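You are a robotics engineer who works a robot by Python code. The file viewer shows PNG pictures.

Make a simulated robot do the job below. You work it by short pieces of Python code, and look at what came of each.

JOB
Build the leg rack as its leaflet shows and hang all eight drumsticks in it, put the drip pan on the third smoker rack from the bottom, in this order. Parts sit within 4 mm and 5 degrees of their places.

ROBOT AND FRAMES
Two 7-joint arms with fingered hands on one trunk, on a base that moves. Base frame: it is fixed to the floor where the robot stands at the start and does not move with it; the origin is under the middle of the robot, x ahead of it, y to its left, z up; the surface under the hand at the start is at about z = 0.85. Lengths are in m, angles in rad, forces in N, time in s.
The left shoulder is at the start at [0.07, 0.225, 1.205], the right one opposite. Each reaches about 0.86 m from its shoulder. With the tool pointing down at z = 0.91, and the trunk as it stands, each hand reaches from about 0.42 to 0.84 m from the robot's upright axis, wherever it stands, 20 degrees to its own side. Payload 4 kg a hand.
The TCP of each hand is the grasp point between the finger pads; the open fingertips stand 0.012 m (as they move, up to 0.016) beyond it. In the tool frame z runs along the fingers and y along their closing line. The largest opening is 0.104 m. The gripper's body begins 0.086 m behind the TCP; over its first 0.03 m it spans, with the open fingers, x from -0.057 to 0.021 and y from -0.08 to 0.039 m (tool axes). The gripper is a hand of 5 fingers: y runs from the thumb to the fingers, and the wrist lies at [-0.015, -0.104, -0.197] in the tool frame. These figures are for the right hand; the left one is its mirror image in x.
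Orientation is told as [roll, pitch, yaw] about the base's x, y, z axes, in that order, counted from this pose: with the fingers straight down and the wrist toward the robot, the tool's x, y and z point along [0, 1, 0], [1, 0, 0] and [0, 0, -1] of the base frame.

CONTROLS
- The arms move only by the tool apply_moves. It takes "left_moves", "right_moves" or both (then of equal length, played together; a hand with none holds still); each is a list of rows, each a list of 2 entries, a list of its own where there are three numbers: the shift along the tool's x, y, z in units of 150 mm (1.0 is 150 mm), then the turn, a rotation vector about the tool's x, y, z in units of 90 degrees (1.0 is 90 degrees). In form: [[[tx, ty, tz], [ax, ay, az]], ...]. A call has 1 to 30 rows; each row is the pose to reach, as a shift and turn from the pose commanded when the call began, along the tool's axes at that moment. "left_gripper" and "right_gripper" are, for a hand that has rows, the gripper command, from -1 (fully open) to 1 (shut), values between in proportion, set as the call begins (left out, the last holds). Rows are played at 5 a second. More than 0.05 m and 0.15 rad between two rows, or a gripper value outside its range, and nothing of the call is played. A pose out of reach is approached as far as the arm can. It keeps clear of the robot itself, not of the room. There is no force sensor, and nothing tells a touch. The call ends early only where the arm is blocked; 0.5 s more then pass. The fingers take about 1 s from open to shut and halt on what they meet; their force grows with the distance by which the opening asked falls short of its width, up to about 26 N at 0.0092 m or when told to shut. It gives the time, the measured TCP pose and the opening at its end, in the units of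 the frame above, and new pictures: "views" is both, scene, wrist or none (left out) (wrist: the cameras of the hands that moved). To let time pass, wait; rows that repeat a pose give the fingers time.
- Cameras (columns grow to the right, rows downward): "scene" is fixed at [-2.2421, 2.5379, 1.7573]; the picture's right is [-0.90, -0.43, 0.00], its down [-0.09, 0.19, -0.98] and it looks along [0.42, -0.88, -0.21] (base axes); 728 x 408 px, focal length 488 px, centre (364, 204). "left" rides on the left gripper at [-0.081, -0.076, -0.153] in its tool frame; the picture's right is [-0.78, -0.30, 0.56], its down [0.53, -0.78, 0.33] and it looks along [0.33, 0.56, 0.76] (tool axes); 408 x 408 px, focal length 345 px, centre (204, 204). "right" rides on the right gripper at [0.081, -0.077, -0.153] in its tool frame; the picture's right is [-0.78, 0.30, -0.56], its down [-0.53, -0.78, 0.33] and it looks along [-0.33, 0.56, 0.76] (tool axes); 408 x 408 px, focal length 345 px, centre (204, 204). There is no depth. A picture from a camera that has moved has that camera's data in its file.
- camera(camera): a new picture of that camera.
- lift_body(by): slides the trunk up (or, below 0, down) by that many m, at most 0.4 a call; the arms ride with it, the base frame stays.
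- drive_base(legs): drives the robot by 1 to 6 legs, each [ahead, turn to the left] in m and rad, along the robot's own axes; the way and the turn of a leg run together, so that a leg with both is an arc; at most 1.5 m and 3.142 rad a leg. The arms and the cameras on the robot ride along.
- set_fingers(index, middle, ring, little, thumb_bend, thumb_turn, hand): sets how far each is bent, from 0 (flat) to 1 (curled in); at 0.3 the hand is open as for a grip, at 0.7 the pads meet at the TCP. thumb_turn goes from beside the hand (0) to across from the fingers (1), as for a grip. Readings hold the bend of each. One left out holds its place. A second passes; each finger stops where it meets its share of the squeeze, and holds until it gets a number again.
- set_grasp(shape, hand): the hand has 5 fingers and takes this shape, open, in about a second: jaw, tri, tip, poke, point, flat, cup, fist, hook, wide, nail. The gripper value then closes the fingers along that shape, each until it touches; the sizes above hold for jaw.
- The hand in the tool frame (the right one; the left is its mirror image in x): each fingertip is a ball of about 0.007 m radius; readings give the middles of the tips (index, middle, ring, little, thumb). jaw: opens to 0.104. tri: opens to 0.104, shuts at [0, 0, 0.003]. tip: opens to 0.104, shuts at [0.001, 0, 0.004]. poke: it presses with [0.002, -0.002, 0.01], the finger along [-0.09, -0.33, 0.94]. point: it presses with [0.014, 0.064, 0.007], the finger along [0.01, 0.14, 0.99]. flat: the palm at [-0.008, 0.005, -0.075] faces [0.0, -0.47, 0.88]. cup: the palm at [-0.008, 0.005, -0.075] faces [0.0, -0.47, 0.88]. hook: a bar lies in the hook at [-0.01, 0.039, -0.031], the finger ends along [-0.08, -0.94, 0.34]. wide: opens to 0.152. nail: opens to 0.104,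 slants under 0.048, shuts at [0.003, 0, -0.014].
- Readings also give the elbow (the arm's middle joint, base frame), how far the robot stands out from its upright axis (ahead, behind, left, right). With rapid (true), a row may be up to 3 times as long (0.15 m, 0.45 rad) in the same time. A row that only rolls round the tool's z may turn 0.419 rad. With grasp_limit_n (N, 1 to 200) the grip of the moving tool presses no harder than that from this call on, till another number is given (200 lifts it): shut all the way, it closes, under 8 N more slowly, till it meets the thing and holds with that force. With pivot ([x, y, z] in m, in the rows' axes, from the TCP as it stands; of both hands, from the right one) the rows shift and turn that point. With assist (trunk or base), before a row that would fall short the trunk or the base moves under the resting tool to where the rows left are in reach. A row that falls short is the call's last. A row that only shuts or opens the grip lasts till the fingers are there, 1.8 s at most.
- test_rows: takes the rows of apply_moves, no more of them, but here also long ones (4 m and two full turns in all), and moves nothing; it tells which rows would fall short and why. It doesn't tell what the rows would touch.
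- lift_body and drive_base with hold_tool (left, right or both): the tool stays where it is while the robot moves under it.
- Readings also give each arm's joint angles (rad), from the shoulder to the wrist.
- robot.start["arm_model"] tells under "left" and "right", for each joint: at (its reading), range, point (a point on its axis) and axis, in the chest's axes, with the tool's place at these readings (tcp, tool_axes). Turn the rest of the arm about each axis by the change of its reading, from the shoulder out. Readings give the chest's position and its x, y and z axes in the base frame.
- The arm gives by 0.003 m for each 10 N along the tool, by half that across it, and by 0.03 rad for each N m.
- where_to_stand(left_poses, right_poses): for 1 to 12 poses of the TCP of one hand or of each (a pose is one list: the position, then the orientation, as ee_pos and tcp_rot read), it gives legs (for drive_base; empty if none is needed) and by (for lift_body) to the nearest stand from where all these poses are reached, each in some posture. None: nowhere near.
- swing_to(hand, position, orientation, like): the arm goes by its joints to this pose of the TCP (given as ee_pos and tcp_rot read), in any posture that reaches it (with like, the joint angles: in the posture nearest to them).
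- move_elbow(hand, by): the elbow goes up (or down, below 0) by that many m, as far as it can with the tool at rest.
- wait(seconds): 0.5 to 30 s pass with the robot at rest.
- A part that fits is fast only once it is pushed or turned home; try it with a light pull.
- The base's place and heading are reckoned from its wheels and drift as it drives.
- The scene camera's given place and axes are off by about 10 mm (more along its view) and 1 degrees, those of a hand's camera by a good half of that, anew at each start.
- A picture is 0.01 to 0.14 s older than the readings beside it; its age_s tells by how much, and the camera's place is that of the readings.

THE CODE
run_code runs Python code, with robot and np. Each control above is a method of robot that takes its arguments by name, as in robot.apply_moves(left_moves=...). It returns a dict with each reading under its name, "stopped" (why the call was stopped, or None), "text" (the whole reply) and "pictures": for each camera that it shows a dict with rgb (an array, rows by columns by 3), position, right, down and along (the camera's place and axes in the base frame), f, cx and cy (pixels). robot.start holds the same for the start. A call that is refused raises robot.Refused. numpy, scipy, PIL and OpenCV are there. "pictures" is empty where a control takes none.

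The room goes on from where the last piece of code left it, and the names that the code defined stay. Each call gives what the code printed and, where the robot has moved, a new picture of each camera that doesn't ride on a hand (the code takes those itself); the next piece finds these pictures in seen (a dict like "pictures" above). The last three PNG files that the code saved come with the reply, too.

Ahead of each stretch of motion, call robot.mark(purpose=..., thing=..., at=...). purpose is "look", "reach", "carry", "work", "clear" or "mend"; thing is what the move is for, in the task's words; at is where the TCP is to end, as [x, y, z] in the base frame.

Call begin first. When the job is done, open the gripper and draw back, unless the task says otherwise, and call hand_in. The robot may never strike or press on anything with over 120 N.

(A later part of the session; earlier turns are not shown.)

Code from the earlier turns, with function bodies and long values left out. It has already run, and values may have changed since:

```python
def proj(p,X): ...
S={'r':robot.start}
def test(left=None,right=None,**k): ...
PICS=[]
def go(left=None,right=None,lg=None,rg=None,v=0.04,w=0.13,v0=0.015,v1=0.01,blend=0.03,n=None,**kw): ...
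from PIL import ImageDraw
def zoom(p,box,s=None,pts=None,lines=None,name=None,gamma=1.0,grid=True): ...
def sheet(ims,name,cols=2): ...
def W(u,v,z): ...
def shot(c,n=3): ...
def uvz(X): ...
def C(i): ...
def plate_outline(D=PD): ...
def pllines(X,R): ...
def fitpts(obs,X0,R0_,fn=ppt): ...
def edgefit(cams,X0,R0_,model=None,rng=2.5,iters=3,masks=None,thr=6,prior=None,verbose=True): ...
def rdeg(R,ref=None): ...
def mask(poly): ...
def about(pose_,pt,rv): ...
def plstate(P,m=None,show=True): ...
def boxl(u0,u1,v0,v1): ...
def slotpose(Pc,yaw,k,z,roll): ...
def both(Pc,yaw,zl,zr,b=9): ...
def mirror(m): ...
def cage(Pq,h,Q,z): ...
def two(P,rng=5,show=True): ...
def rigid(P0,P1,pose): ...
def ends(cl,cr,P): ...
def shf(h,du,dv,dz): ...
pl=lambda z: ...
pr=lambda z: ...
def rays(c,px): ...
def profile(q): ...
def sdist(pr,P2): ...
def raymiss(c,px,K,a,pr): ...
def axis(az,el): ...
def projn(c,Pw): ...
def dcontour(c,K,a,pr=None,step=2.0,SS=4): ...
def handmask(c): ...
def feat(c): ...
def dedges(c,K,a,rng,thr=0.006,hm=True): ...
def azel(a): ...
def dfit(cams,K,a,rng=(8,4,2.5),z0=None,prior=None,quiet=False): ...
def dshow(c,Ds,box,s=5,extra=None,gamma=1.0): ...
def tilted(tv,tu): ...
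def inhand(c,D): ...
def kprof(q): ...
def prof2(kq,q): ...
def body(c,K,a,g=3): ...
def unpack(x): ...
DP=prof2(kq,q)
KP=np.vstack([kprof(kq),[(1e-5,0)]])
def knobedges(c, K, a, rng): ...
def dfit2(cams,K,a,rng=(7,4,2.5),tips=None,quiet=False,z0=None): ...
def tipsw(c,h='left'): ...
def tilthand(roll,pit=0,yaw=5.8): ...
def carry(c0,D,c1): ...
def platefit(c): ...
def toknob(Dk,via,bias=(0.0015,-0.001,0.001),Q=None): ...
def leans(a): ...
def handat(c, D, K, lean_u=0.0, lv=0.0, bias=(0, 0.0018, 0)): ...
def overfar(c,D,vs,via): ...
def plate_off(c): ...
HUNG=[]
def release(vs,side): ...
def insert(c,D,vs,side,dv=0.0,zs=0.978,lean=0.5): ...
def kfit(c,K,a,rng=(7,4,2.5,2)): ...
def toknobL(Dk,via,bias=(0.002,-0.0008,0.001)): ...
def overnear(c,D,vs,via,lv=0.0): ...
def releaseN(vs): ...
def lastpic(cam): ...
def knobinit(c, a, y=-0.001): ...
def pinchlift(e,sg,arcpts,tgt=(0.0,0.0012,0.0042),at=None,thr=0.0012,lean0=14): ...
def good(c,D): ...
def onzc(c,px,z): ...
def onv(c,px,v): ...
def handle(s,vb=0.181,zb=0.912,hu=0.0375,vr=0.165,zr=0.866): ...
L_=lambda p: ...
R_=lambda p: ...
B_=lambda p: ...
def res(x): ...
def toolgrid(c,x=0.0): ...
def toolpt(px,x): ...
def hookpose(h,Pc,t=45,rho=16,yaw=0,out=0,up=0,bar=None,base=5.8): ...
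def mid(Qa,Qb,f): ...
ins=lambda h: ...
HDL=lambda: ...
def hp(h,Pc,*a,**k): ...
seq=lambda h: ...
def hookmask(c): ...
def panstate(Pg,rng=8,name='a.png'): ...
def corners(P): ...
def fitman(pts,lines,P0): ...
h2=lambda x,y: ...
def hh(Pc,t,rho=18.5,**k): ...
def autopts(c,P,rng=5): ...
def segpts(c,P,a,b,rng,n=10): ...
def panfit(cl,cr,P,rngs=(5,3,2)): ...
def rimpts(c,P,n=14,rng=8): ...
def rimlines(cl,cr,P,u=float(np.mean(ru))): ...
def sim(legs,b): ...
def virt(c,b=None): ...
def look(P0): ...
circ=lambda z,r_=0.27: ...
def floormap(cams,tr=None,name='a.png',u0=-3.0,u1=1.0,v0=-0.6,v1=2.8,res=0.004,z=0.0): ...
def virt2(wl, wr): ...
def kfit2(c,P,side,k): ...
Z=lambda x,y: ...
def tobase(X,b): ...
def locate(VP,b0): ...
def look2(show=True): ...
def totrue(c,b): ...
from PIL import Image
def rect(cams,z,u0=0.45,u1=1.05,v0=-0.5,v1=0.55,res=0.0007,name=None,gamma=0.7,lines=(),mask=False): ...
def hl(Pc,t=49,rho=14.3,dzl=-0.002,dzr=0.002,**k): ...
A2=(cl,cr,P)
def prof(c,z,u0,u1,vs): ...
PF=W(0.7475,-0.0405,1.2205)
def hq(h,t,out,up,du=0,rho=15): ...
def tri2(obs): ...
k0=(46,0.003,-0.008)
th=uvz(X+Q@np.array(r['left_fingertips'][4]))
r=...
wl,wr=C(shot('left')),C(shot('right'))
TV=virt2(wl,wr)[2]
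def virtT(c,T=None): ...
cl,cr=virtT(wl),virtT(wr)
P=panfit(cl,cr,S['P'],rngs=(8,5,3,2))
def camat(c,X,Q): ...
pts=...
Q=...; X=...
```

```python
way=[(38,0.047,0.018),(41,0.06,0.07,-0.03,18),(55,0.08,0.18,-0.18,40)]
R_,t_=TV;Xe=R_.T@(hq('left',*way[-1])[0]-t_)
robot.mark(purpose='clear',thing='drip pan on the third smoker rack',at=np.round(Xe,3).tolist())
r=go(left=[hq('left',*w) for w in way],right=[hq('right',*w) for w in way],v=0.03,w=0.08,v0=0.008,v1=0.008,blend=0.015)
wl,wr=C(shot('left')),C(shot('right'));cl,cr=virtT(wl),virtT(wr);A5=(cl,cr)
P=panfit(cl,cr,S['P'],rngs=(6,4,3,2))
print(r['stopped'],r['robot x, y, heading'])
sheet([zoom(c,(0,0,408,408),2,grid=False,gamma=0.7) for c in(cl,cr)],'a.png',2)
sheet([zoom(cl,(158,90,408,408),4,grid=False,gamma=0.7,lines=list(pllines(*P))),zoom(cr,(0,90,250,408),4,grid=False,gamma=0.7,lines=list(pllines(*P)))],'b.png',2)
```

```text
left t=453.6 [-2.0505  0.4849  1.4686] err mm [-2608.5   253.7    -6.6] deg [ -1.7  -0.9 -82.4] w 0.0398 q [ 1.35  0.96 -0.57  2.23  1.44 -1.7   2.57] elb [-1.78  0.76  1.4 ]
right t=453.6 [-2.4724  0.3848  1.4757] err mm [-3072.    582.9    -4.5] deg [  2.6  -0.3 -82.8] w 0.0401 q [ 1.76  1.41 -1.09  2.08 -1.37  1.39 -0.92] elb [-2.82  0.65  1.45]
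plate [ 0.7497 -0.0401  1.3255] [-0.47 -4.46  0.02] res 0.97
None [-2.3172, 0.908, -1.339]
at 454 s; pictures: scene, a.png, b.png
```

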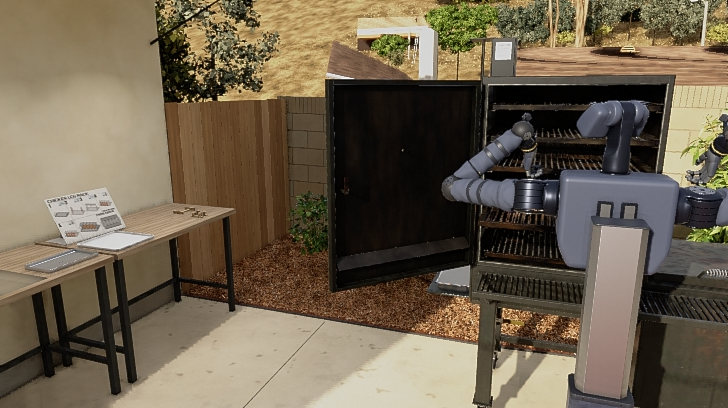

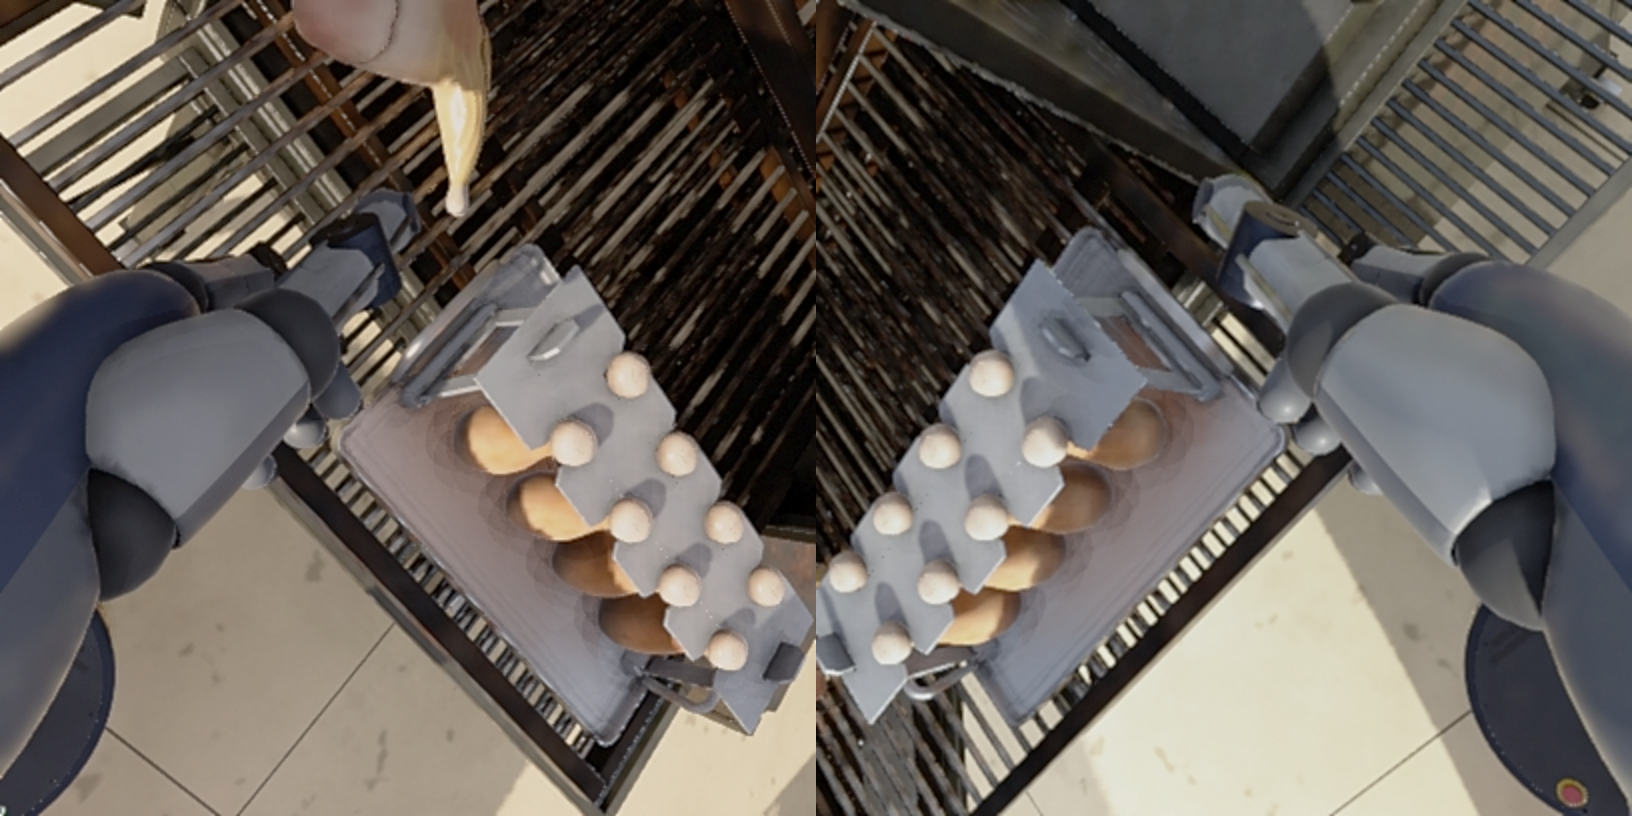

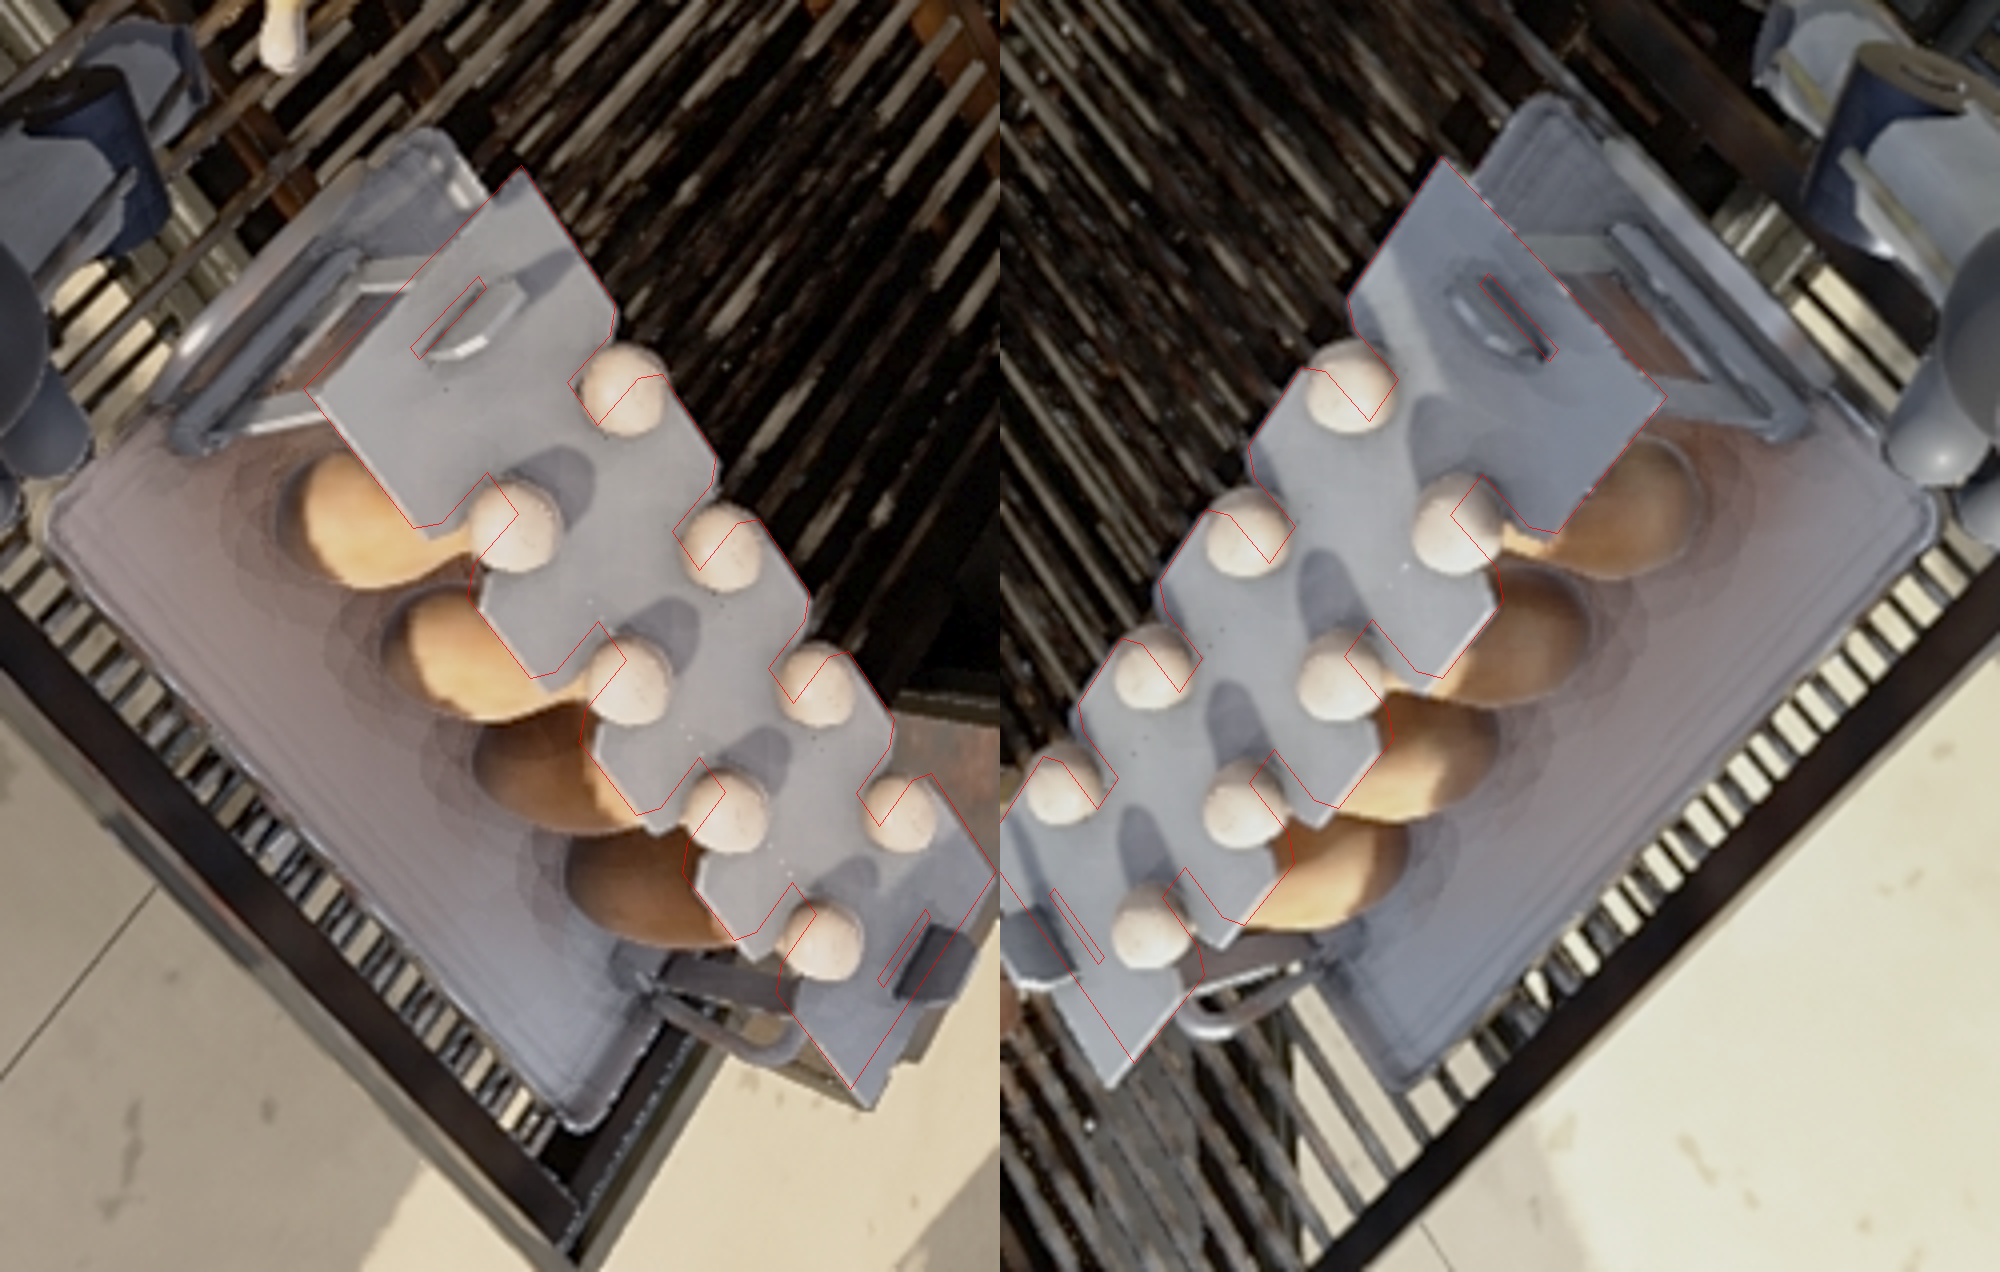

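```python
L=lambda p:(158+p[0]/4,90+p[1]/4);Rr=lambda p:((p[0]-1000)/4,90+p[1]/4)
def t2(a,b): return uvz(tri2([(cl,L(a)),(cr,Rr(b))]))
fl=[(625,389),(723,547),(816,683),(900,811)];nl=[(514,526),(629,680),(727,812),(823,940)]
fr=[(1350,386),(1247,532),(1153,666),(1063,785)][::-1];nr=[(1457,523),(1342,674),(1244,804),(1152,926)][::-1]
for a,b in list(zip(fl,fr))+list(zip(nl,nr)): print('knob',np.round(t2(a,b),4))
print('plate near-left',t2((316,397),(1112,1087)),'near-right',t2((870,1107),(1665,400)))
print('pan near-left',t2((48,520),(1405,1093)),'near-right',t2((583,1132),(1935,515)))
print('chicken knob',uvz(onzc(cl,(228.5,101),1.2295)))
for h in('left','right'):
    c=cl if h=='left' else cr;print(h,[np.round(uvz(c['X']+c['Q']@np.array(t)),3).tolist() for t in r[h+'_fingertips']])
a=rect([cl],1.3345,u0=0.62,u1=0.88,v0=-0.26,v1=0.18,res=0.00045);b=rect([cr],1.3345,u0=0.62,u1=0.88,v0=-0.26,v1=0.18,res=0.00045)
o=Image.new('RGB',(a.width*2,a.height));o.paste(a,(0,0));o.paste(b,(a.width,0));o.save('a.png')
rect([cl,cr],1.2205,u0=0.55,u1=1.05,v0=-0.35,v1=0.5,res=0.0006,name='b.png')
sc=shot('scene');im=Image.fromarray((255*(sc['rgb']/255.)**0.65).astype(np.uint8))
o=Image.new('RGB',(1900,1000));o.paste(im.crop((430,60,630,310)).resize((800,1000),Image.LANCZOS),(0,0));o.paste(im.crop((0,150,275,310)).resize((1100,640),Image.LANCZOS),(800,0));o.save('c.png')
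```

```text
knob [0.777  0.0548 1.3388]
knob [ 0.7747 -0.0099  1.3382]
knob [ 0.7749 -0.0734  1.3378]
knob [ 0.7739 -0.1369  1.3381]
knob [0.7173 0.0551 1.3384]
knob [ 0.7175 -0.0097  1.3387]
knob [ 0.718  -0.0714  1.3381]
knob [ 0.7183 -0.1366  1.3381]
plate near-left [0.6956 0.1243 1.3313] near-right [ 0.6969 -0.2065  1.3304]
pan near-left [0.642  0.1244 1.2329] near-right [ 0.642  -0.2073  1.2354]
chicken knob [0.8246 0.184  1.2295]
left [[0.59, 0.203, 1.461], [0.58, 0.201, 1.445], [0.562, 0.201, 1.438], [0.537, 0.208, 1.438], [0.619, 0.233, 1.488]]
right [[0.599, -0.295, 1.465], [0.589, -0.291, 1.45], [0.57, -0.292, 1.443], [0.544, -0.299, 1.445], [0.631, -0.326, 1.493]]
at 454 s; pictures: a.png, b.png, c.png
```

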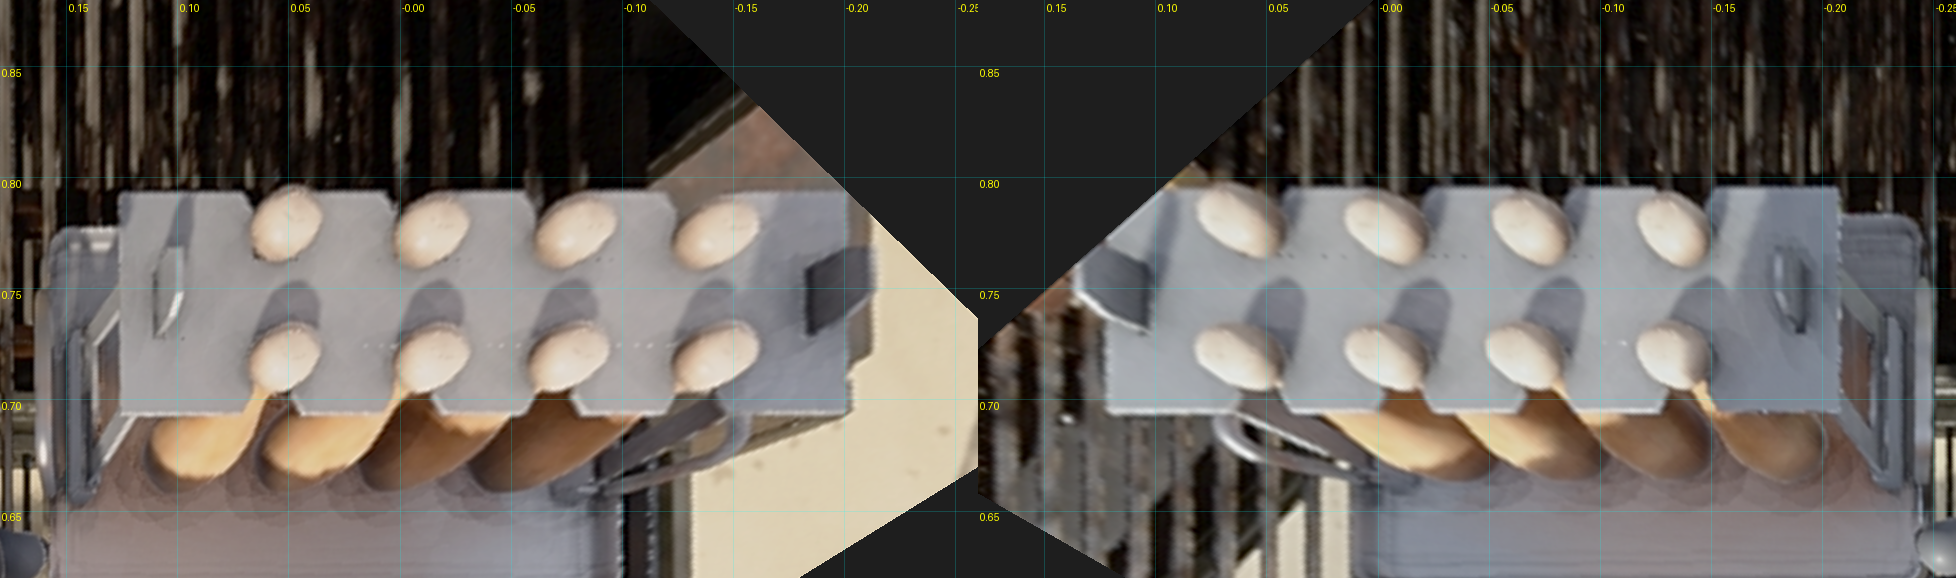

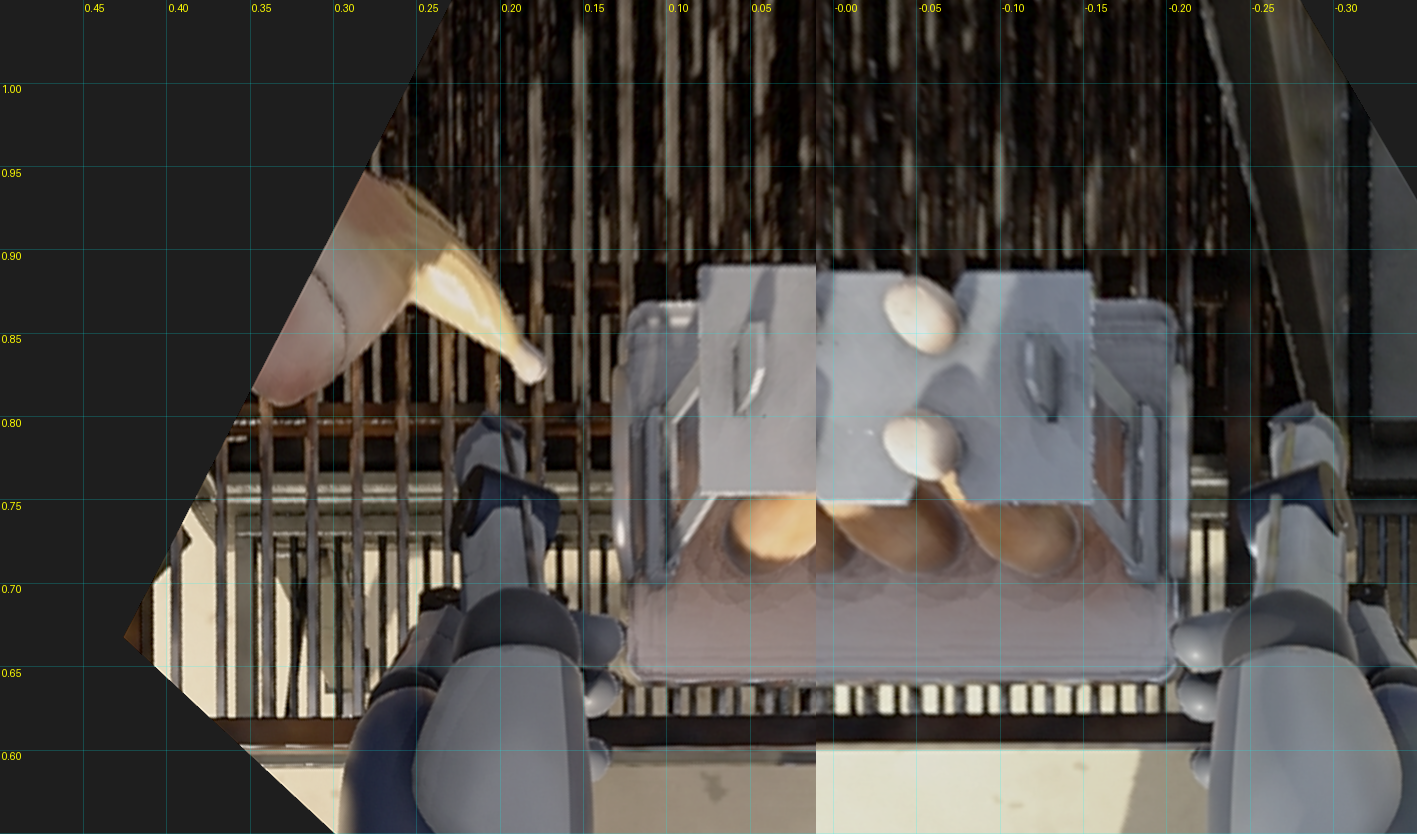

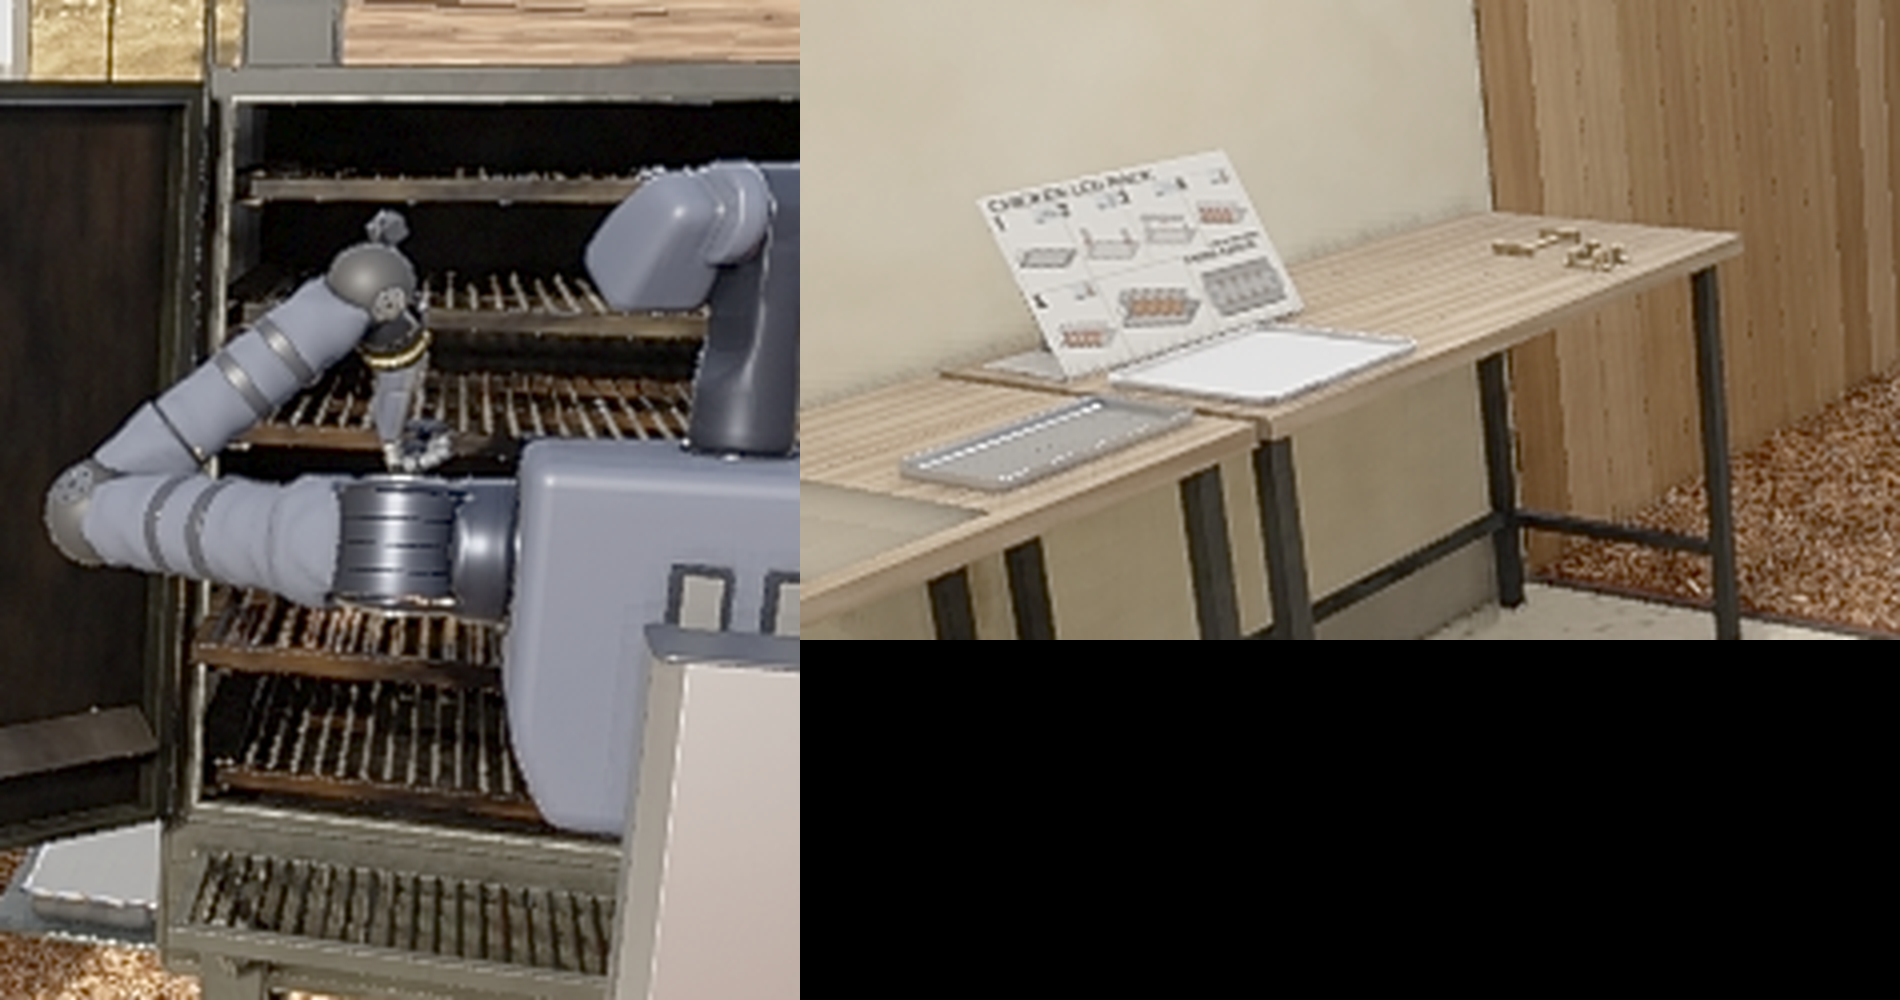

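```python
P0=(W(0.7462,-0.0411,1.332),A2[2][1])
P=panfit(cl,cr,P0,rngs=(2.5,2,1.5))
sheet([zoom(cl,(158,90,408,408),4,grid=False,gamma=0.7,lines=list(pllines(*P0))),zoom(cr,(0,90,250,408),4,grid=False,gamma=0.7,lines=list(pllines(*P0)))],'b.png',2)
```

```text
plate [ 0.7485 -0.0405  1.3272] [-0.21 -4.06  0.2 ] res 0.94
at 454 s; pictures: b.png
```

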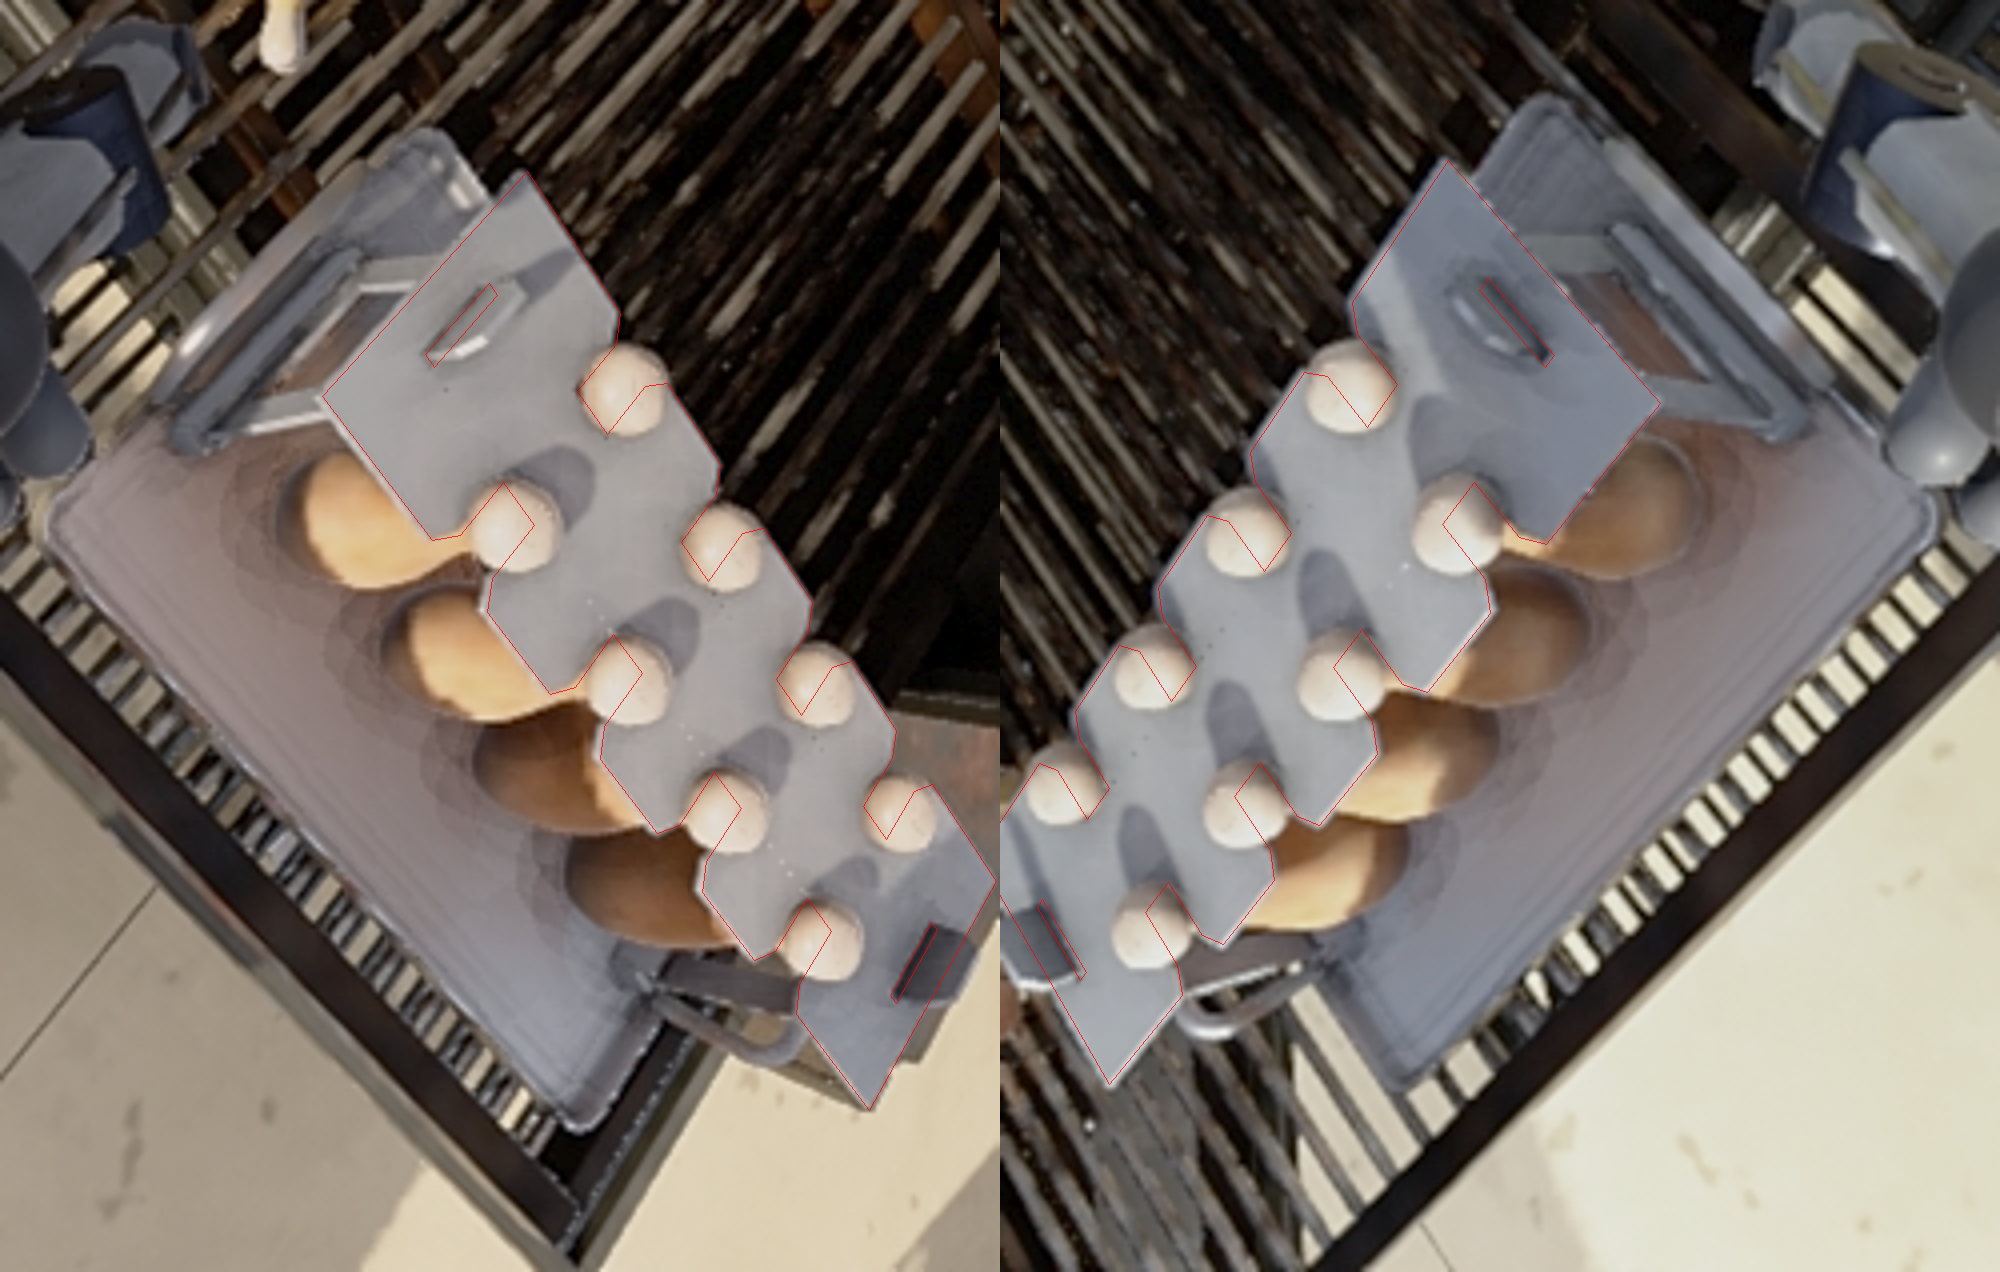

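```python
print(np.round(plate_outline()[0][:12],4));print(KP)
pts_=[(cl,(-0.05,0.1645,0),np.array(L((318,395)))),(cl,(0.05,0.1645,0),np.array(L((521,166)))),(cl,(-0.05,-0.1645,0),np.array(L((871,1106)))),(cr,(0.05,-0.1645,0),np.array(Rr((1443,155)))),(cr,(-0.05,-0.1645,0),np.array(Rr((1663,399)))),(cr,(-0.05,0.1645,0),np.array(Rr((1110,1085))))]
Pm=fitman(pts_,[],P0)
for side in(1,-1):
    for k in(1.5,0.5,-0.5,-1.5):
        print(side,k,kfit2(cl,Pm,side,k),kfit2(cr,Pm,side,k))
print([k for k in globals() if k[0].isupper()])
```

```text
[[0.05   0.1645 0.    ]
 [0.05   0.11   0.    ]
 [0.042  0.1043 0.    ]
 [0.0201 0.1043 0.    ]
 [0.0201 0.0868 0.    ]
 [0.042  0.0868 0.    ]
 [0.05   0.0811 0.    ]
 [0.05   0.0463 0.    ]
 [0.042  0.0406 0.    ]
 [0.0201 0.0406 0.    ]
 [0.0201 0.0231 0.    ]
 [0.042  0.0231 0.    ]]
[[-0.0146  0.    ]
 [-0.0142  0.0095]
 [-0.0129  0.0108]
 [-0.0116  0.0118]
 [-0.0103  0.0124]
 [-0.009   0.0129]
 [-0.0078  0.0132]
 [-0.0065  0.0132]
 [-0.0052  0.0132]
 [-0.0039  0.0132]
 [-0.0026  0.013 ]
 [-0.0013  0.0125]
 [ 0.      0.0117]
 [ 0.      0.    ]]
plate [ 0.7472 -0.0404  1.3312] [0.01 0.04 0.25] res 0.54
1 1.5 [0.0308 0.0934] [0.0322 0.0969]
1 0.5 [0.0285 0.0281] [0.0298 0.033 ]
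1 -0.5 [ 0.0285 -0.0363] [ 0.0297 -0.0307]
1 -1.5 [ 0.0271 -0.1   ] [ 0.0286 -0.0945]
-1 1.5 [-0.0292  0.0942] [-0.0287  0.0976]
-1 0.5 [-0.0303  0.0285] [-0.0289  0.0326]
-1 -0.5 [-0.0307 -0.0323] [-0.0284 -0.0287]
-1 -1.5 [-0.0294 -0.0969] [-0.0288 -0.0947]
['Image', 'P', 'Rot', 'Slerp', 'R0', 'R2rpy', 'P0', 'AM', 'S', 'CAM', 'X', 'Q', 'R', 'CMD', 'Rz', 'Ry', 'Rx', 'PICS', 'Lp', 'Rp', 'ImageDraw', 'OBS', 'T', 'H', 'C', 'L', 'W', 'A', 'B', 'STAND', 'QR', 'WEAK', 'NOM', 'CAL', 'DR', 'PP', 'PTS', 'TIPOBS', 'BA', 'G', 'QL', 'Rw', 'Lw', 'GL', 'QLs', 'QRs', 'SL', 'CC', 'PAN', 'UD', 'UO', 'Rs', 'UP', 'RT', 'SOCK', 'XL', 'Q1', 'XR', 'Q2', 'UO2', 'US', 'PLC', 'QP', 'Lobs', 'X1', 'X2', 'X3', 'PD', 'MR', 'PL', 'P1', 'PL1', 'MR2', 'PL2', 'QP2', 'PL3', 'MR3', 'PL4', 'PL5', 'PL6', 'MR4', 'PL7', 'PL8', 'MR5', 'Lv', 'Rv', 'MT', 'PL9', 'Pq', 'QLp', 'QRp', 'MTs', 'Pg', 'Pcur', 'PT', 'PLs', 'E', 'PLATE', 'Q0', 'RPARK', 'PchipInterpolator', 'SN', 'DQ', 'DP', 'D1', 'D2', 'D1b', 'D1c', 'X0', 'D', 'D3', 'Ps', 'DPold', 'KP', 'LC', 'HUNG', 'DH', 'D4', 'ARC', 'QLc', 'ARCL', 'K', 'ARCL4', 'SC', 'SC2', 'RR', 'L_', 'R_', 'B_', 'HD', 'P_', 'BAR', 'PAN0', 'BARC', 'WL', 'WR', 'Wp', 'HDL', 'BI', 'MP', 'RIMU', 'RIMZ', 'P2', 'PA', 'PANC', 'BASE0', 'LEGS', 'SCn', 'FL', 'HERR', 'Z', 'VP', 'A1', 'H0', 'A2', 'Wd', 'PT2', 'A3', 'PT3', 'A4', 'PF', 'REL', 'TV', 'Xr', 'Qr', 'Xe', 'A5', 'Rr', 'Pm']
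at 454 s; pictures: none, as the robot has not moved
```

```python
print(np.round(DP,4).tolist())
print(type(PICS),len(PICS))
it=PICS.items() if isinstance(PICS,dict) else enumerate(PICS)
for k,p in it:
    try: print(k,p.get('cam'),np.round(uvz(p['position']),2),np.round(uvz(p['along']),2),p['rgb'].shape)
    except Exception as e: print(k,type(p))
print(HUNG if len(str(HUNG))<1500 else 'long')
import os;print(os.listdir('.'))
```

```text
08, 3)
60 right [ 0.44 -0.19  1.03] [ 0.56 -0.21 -0.8 ] (408, 408, 3)
61 left [ 0.44 -0.12  1.03] [ 0.55  0.22 -0.8 ] (408, 408, 3)
62 right [ 0.44 -0.19  1.03] [ 0.56 -0.21 -0.8 ] (408, 408, 3)
63 left [ 0.44 -0.11  1.05] [ 0.55  0.22 -0.8 ] (408, 408, 3)
64 right [ 0.45 -0.19  1.05] [ 0.56 -0.21 -0.8 ] (408, 408, 3)
65 left [0.58 0.08 1.15] [ 0.55  0.22 -0.8 ] (408, 408, 3)
66 right [0.58 0.   1.15] [ 0.55 -0.22 -0.8 ] (408, 408, 3)
67 left [0.67 0.09 1.14] [ 0.51  0.24 -0.83] (408, 408, 3)
68 right [0.67 0.01 1.14] [ 0.51 -0.19 -0.84] (408, 408, 3)
69 left [0.67 0.09 1.13] [ 0.51  0.24 -0.83] (408, 408, 3)
70 right [0.67 0.01 1.13] [ 0.51 -0.2  -0.84] (408, 408, 3)
71 left [0.67 0.09 1.12] [ 0.51  0.24 -0.83] (408, 408, 3)
72 right [0.67 0.01 1.12] [ 0.52 -0.2  -0.83] (408, 408, 3)
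73 left [0.67 0.08 1.11] [ 0.52  0.25 -0.82] (408, 408, 3)
74 right [0.67 0.01 1.11] [ 0.53 -0.21 -0.82] (408, 408, 3)
75 left [0.67 0.09 1.16] [ 0.51  0.23 -0.83] (408, 408, 3)
76 right [0.67 0.   1.17] [ 0.51 -0.19 -0.84] (408, 408, 3)
77 left [0.67 0.12 1.14] [ 0.53  0.23 -0.82] (408, 408, 3)
78 right [ 0.67 -0.02  1.14] [ 0.53 -0.19 -0.83] (408, 408, 3)
79 left [0.43 0.51 1.12] [ 0.55  0.34 -0.76] (408, 408, 3)
80 right [ 0.47 -0.3   1.05] [ 0.81  0.55 -0.23] (408, 408, 3)
81 left [0.44 0.5  1.02] [ 0.55  0.34 -0.76] (408, 408, 3)
82 left [0.44 0.5  1.02] [ 0.55  0.34 -0.76] (408, 408, 3)
83 left [0.44 0.46 1.11] [ 0.55  0.34 -0.76] (408, 408, 3)
84 left [0.44 0.43 1.15] [ 0.55  0.34 -0.76] (408, 408, 3)
85 left [0.72 0.03 1.19] [ 0.6   0.51 -0.62] (408, 408, 3)
86 right [ 0.47 -0.3   1.05] [ 0.81  0.55 -0.23] (408, 408, 3)
87 left [0.71 0.04 1.1 ] [ 0.58  0.51 -0.64] (408, 408, 3)
88 right [ 0.47 -0.3   1.05] [ 0.81  0.55 -0.23] (408, 408, 3)
89 left [0.71 0.04 1.1 ] [ 0.58  0.51 -0.64] (408, 408, 3)
90 left [0.68 0.04 1.1 ] [ 0.58  0.51 -0.64] (408, 408, 3)
91 right [ 0.47 -0.3   1.05] [ 0.81  0.55 -0.23] (408, 408, 3)
92 left [0.68 0.03 1.14] [ 0.58  0.51 -0.64] (408, 408, 3)
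93 right [ 0.47 -0.3   1.05] [ 0.81  0.55 -0.23] (408, 408, 3)
94 left [0.36 0.5  1.02] [ 0.56  0.34 -0.76] (408, 408, 3)
95 left [0.36 0.5  1.02] [ 0.56  0.34 -0.76] (408, 408, 3)
96 left [0.36 0.43 1.15] [ 0.56  0.34 -0.76] (408, 408, 3)
97 left [ 0.73 -0.04  1.18] [ 0.6   0.55 -0.58] (408, 408, 3)
98 right [ 0.47 -0.3   1.05] [ 0.81  0.55 -0.23] (408, 408, 3)
99 left [ 0.68 -0.04  1.09] [ 0.6   0.55 -0.58] (408, 408, 3)
100 right [ 0.47 -0.3   1.05] [ 0.81  0.55 -0.23] (408, 408, 3)
101 left [ 0.68 -0.04  1.13] [ 0.6   0.55 -0.58] (408, 408, 3)
102 right [ 0.47 -0.3   1.05] [ 0.81  0.55 -0.23] (408, 408, 3)
103 left [0.29 0.5  1.02] [ 0.56  0.33 -0.76] (408, 408, 3)
104 left [0.29 0.43 1.15] [ 0.55  0.34 -0.76] (408, 408, 3)
105 left [ 0.73 -0.1   1.19] [ 0.58  0.54 -0.61] (408, 408, 3)
106 right [ 0.47 -0.3   1.05] [ 0.81  0.55 -0.23] (408, 408, 3)
107 left [ 0.69 -0.09  1.1 ] [ 0.55  0.52 -0.65] (408, 408, 3)
108 right [ 0.47 -0.3   1.05] [ 0.81  0.55 -0.23] (408, 408, 3)
109 left [ 0.68 -0.09  1.14] [ 0.55  0.52 -0.65] (408, 408, 3)
110 right [ 0.47 -0.3   1.05] [ 0.81  0.55 -0.23] (408, 408, 3)
111 left [0.22 0.5  1.02] [ 0.55  0.34 -0.76] (408, 408, 3)
112 left [0.26 0.44 1.15] [ 0.55  0.34 -0.76] (408, 408, 3)
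113 left [ 0.73 -0.18  1.18] [ 0.59  0.59 -0.55] (408, 408, 3)
114 right [ 0.47 -0.3   1.05] [ 0.81  0.55 -0.23] (408, 408, 3)
115 left [ 0.69 -0.18  1.09] [ 0.56  0.6  -0.57] (408, 408, 3)
116 right [ 0.47 -0.3   1.05] [ 0.81  0.55 -0.23] (408, 408, 3)
117 left [ 0.68 -0.18  1.12] [ 0.56  0.6  -0.58] (408, 408, 3)
118 right [ 0.47 -0.3   1.05] [ 0.81  0.55 -0.23] (408, 408, 3)
119 left [0.43 0.53 1.01] [ 0.56  0.43 -0.71] (408, 408, 3)
120 left [0.43 0.57 1.14] [ 0.56  0.43 -0.71] (408, 408, 3)
121 left [0.57 0.09 1.16] [ 0.61  0.2  -0.77] (408, 408, 3)
122 right [ 0.47 -0.3   1.05] [ 0.81  0.55 -0.23] (408, 408, 3)
123 left [0.62 0.11 1.14] [ 0.62  0.15 -0.77] (408, 408, 3)
124 right [ 0.47 -0.3   1.05] [ 0.81  0.55 -0.23] (408, 408, 3)
125 left [0.61 0.11 1.17] [ 0.63  0.16 -0.76] (408, 408, 3)
126 right [ 0.47 -0.3   1.05] [ 0.81  0.55 -0.23] (408, 408, 3)
127 left [0.36 0.53 1.01] [ 0.55  0.43 -0.72] (408, 408, 3)
128 left [0.36 0.57 1.14] [ 0.55  0.43 -0.72] (408, 408, 3)
129 left [0.56 0.01 1.15] [ 0.63  0.28 -0.72] (408, 408, 3)
130 right [ 0.47 -0.3   1.05] [ 0.81  0.55 -0.23] (408, 408, 3)
131 left [0.62 0.03 1.13] [ 0.63  0.22 -0.75] (408, 408, 3)
132 right [ 0.47 -0.3   1.05] [ 0.81  0.55 -0.23] (408, 408, 3)
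133 left [0.61 0.03 1.17] [ 0.63  0.22 -0.74] (408, 408, 3)
134 right [ 0.47 -0.3   1.05] [ 0.81  0.55 -0.23] (408, 408, 3)
135 left [0.29 0.53 1.01] [ 0.55  0.43 -0.71] (408, 408, 3)
136 left [0.29 0.57 1.14] [ 0.56  0.43 -0.71] (408, 408, 3)
137 left [ 0.57 -0.04  1.15] [ 0.61  0.21 -0.76] (408, 408, 3)
138 right [ 0.47 -0.3   1.05] [ 0.81  0.55 -0.23] (408, 408, 3)
139 left [ 0.62 -0.04  1.14] [ 0.61  0.21 -0.76] (408, 408, 3)
140 right [ 0.47 -0.3   1.05] [ 0.81  0.55 -0.23] (408, 408, 3)
141 left [ 0.61 -0.04  1.17] [ 0.61  0.2  -0.76] (408, 408, 3)
142 right [ 0.47 -0.3   1.05] [ 0.81  0.55 -0.23] (408, 408, 3)
143 left [0.22 0.53 1.01] [ 0.55  0.43 -0.72] (408, 408, 3)
144 left [0.25 0.57 1.14] [ 0.55  0.43 -0.71] (408, 408, 3)
145 left [ 0.57 -0.09  1.15] [ 0.62  0.17 -0.77] (408, 408, 3)
146 right [ 0.47 -0.3   1.05] [ 0.81  0.55 -0.23] (408, 408, 3)
147 left [ 0.62 -0.08  1.14] [ 0.63  0.12 -0.77] (408, 408, 3)
148 right [ 0.47 -0.3   1.05] [ 0.81  0.55 -0.23] (408, 408, 3)
149 left [ 0.61 -0.08  1.17] [ 0.63  0.12 -0.77] (408, 408, 3)
150 right [ 0.47 -0.3   1.05] [ 0.81  0.55 -0.23] (408, 408, 3)
151 left [ 0.61 -0.08  1.17] [ 0.63  0.12 -0.77] (408, 408, 3)
152 right [ 0.47 -0.3   1.05] [ 0.81  0.55 -0.23] (408, 408, 3)
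153 left [0.79 0.25 1.12] [-0.06 -0.03 -1.  ] (408, 408, 3)
154 right [ 0.79 -0.15  1.12] [-0.06  0.03 -1.  ] (408, 408, 3)
155 left [0.79 0.25 1.09] [-0.06 -0.15 -0.99] (408, 408, 3)
156 right [ 0.79 -0.14  1.09] [-0.06  0.15 -0.99] (408, 408, 3)
157 left [0.79 0.25 1.1 ] [-0.07 -0.15 -0.99] (408, 408, 3)
158 right [ 0.79 -0.14  1.1 ] [-0.06  0.15 -0.99] (408, 408, 3)
159 left [0.72 0.22 1.32] [-0.02 -0.21 -0.98] (408, 408, 3)
160 right [ 0.72 -0.19  1.32] [-0.03  0.21 -0.98] (408, 408, 3)
161 left [0.72 0.21 1.53] [-0.06 -0.21 -0.98] (408, 408, 3)
162 right [ 0.72 -0.19  1.52] [-0.07  0.2  -0.98] (408, 408, 3)
163 left [-0.53  0.69  1.53] [ 0.22 -0.04 -0.97] (408, 408, 3)
164 right [-0.12  0.71  1.52] [-0.23 -0.08 -0.97] (408, 408, 3)
165 left [-1.68  1.3   1.53] [ 0.02  0.22 -0.97] (408, 408, 3)
166 right [-1.7   1.71  1.52] [ 0.1  -0.24 -0.97] (408, 408, 3)
167 left [-2.53  1.23  1.52] [ 0.02  0.23 -0.97] (408, 408, 3)
168 right [-2.56  1.64  1.52] [ 0.1  -0.24 -0.97] (408, 408, 3)
169 left [-1.93  0.55  1.53] [-0.23  0.01 -0.97] (408, 408, 3)
170 right [-2.34  0.5   1.52] [ 0.23  0.11 -0.97] (408, 408, 3)
171 scene [-1.97  2.75  1.76] [ 0.33 -0.92 -0.21] (408, 728, 3)
172 left [-1.98  0.47  1.5 ] [-0.23  0.04 -0.97] (408, 408, 3)
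173 right [-2.38  0.42  1.5 ] [ 0.23  0.15 -0.96] (408, 408, 3)
174 left [-1.98  0.46  1.47] [-0.23  0.05 -0.97] (408, 408, 3)
175 right [-2.38  0.41  1.46] [ 0.22  0.15 -0.96] (408, 408, 3)
176 left [-1.98  0.46  1.46] [-0.23  0.04 -0.97] (408, 408, 3)
177 right [-2.38  0.41  1.45] [ 0.22  0.14 -0.97] (408, 408, 3)
178 left [-1.98  0.47  1.45] [-0.07  0.04 -1.  ] (408, 408, 3)
179 right [-2.38  0.41  1.45] [ 0.08  0.1  -0.99] (408, 408, 3)
180 left [-1.91  0.74  1.64] [-0.27 -0.38 -0.89] (408, 408, 3)
181 right [-2.51  0.65  1.64] [ 0.37 -0.25 -0.89] (408, 408, 3)
182 scene [-1.97  2.75  1.76] [ 0.33 -0.92 -0.21] (408, 728, 3)
[array([0.7541, 0.1577, 0.9638]), array([0.7595, 0.095 , 0.9638]), array([0.7645, 0.0311, 0.9638]), array([0.6894, 0.2175, 0.9638]), array([0.6971, 0.1523, 0.9638]), array([0.7021, 0.0911, 0.9638]), array([0.7088, 0.0267, 0.9638])]
['s3.png', 'now.json', '.link', 'r.png', '.new', 'a.png', '.mark', 'c.png', 's.png', '.shown', 's2.png', 'l.png', 'printed.txt', 'pics', 'b.png']
at 454 s; pictures: none, as the robot has not moved
```

```python
print(np.round(DP,4).tolist())
idx=[i for i,p in enumerate(PICS) if p.get('cam')!='scene' and i<160 and (p['along'][2]>-0.66)]
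seen_=[];sel=[]
for i in idx:
    p=PICS[i]
    if any(np.linalg.norm(p['position']-q['position'])<0.02 and p['along']@q['along']>0.998 for q in seen_):continue
    seen_.append(p);sel.append(i)
print(sel)
ims=[]
for i in sel[:30]:
    im=Image.fromarray(PICS[i]['rgb']).resize((330,330));ImageDraw.Draw(im).text((3,3),str(i),fill=(255,0,0));ims.append(im)
o=Image.new('RGB',(330*6,330*((len(ims)+5)//6)))
for j,im in enumerate(ims):o.paste(im,(330*(j%6),330*(j//6)))
o.save('a.png')
```

```text
[[-0.0146, 0.0], [-0.0142, 0.0095], [-0.0129, 0.0108], [-0.0116, 0.0118], [-0.0103, 0.0124], [-0.009, 0.0129], [-0.0078, 0.0132], [-0.0065, 0.0132], [-0.0052, 0.0132], [-0.0039, 0.0132], [-0.0026, 0.013], [-0.0013, 0.0125], [0.0, 0.0117], [0.0, 0.0071], [0.0026, 0.0074], [0.0052, 0.0076], [0.0078, 0.0076], [0.0104, 0.0077], [0.013, 0.0077], [0.0156, 0.0081], [0.0182, 0.0087], [0.0208, 0.0093], [0.0234, 0.0099], [0.026, 0.0106], [0.0286, 0.0113], [0.0312, 0.0121], [0.0338, 0.0131], [0.0364, 0.0142], [0.039, 0.0153], [0.0416, 0.0164], [0.0442, 0.0174], [0.0468, 0.0184], [0.0493, 0.0194], [0.0519, 0.0203], [0.0545, 0.0211], [0.0571, 0.0217], [0.0597, 0.0224], [0.0623, 0.023], [0.0649, 0.0234], [0.0675, 0.0236], [0.0701, 0.0235], [0.0727, 0.0234], [0.0753, 0.0233], [0.0779, 0.0231], [0.0805, 0.0228], [0.0831, 0.0225], [0.0857, 0.0221], [0.0883, 0.0215], [0.0909, 0.0208], [0.0935, 0.0195], [0.0961, 0.0177], [0.0987, 0.0155], [0.1013, 0.013], [0.1043, 0.0]]
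[2, 5, 80, 85, 87, 90, 92, 97, 99, 101, 105, 107, 109, 113, 115, 117]
at 454 s; pictures: a.png
```

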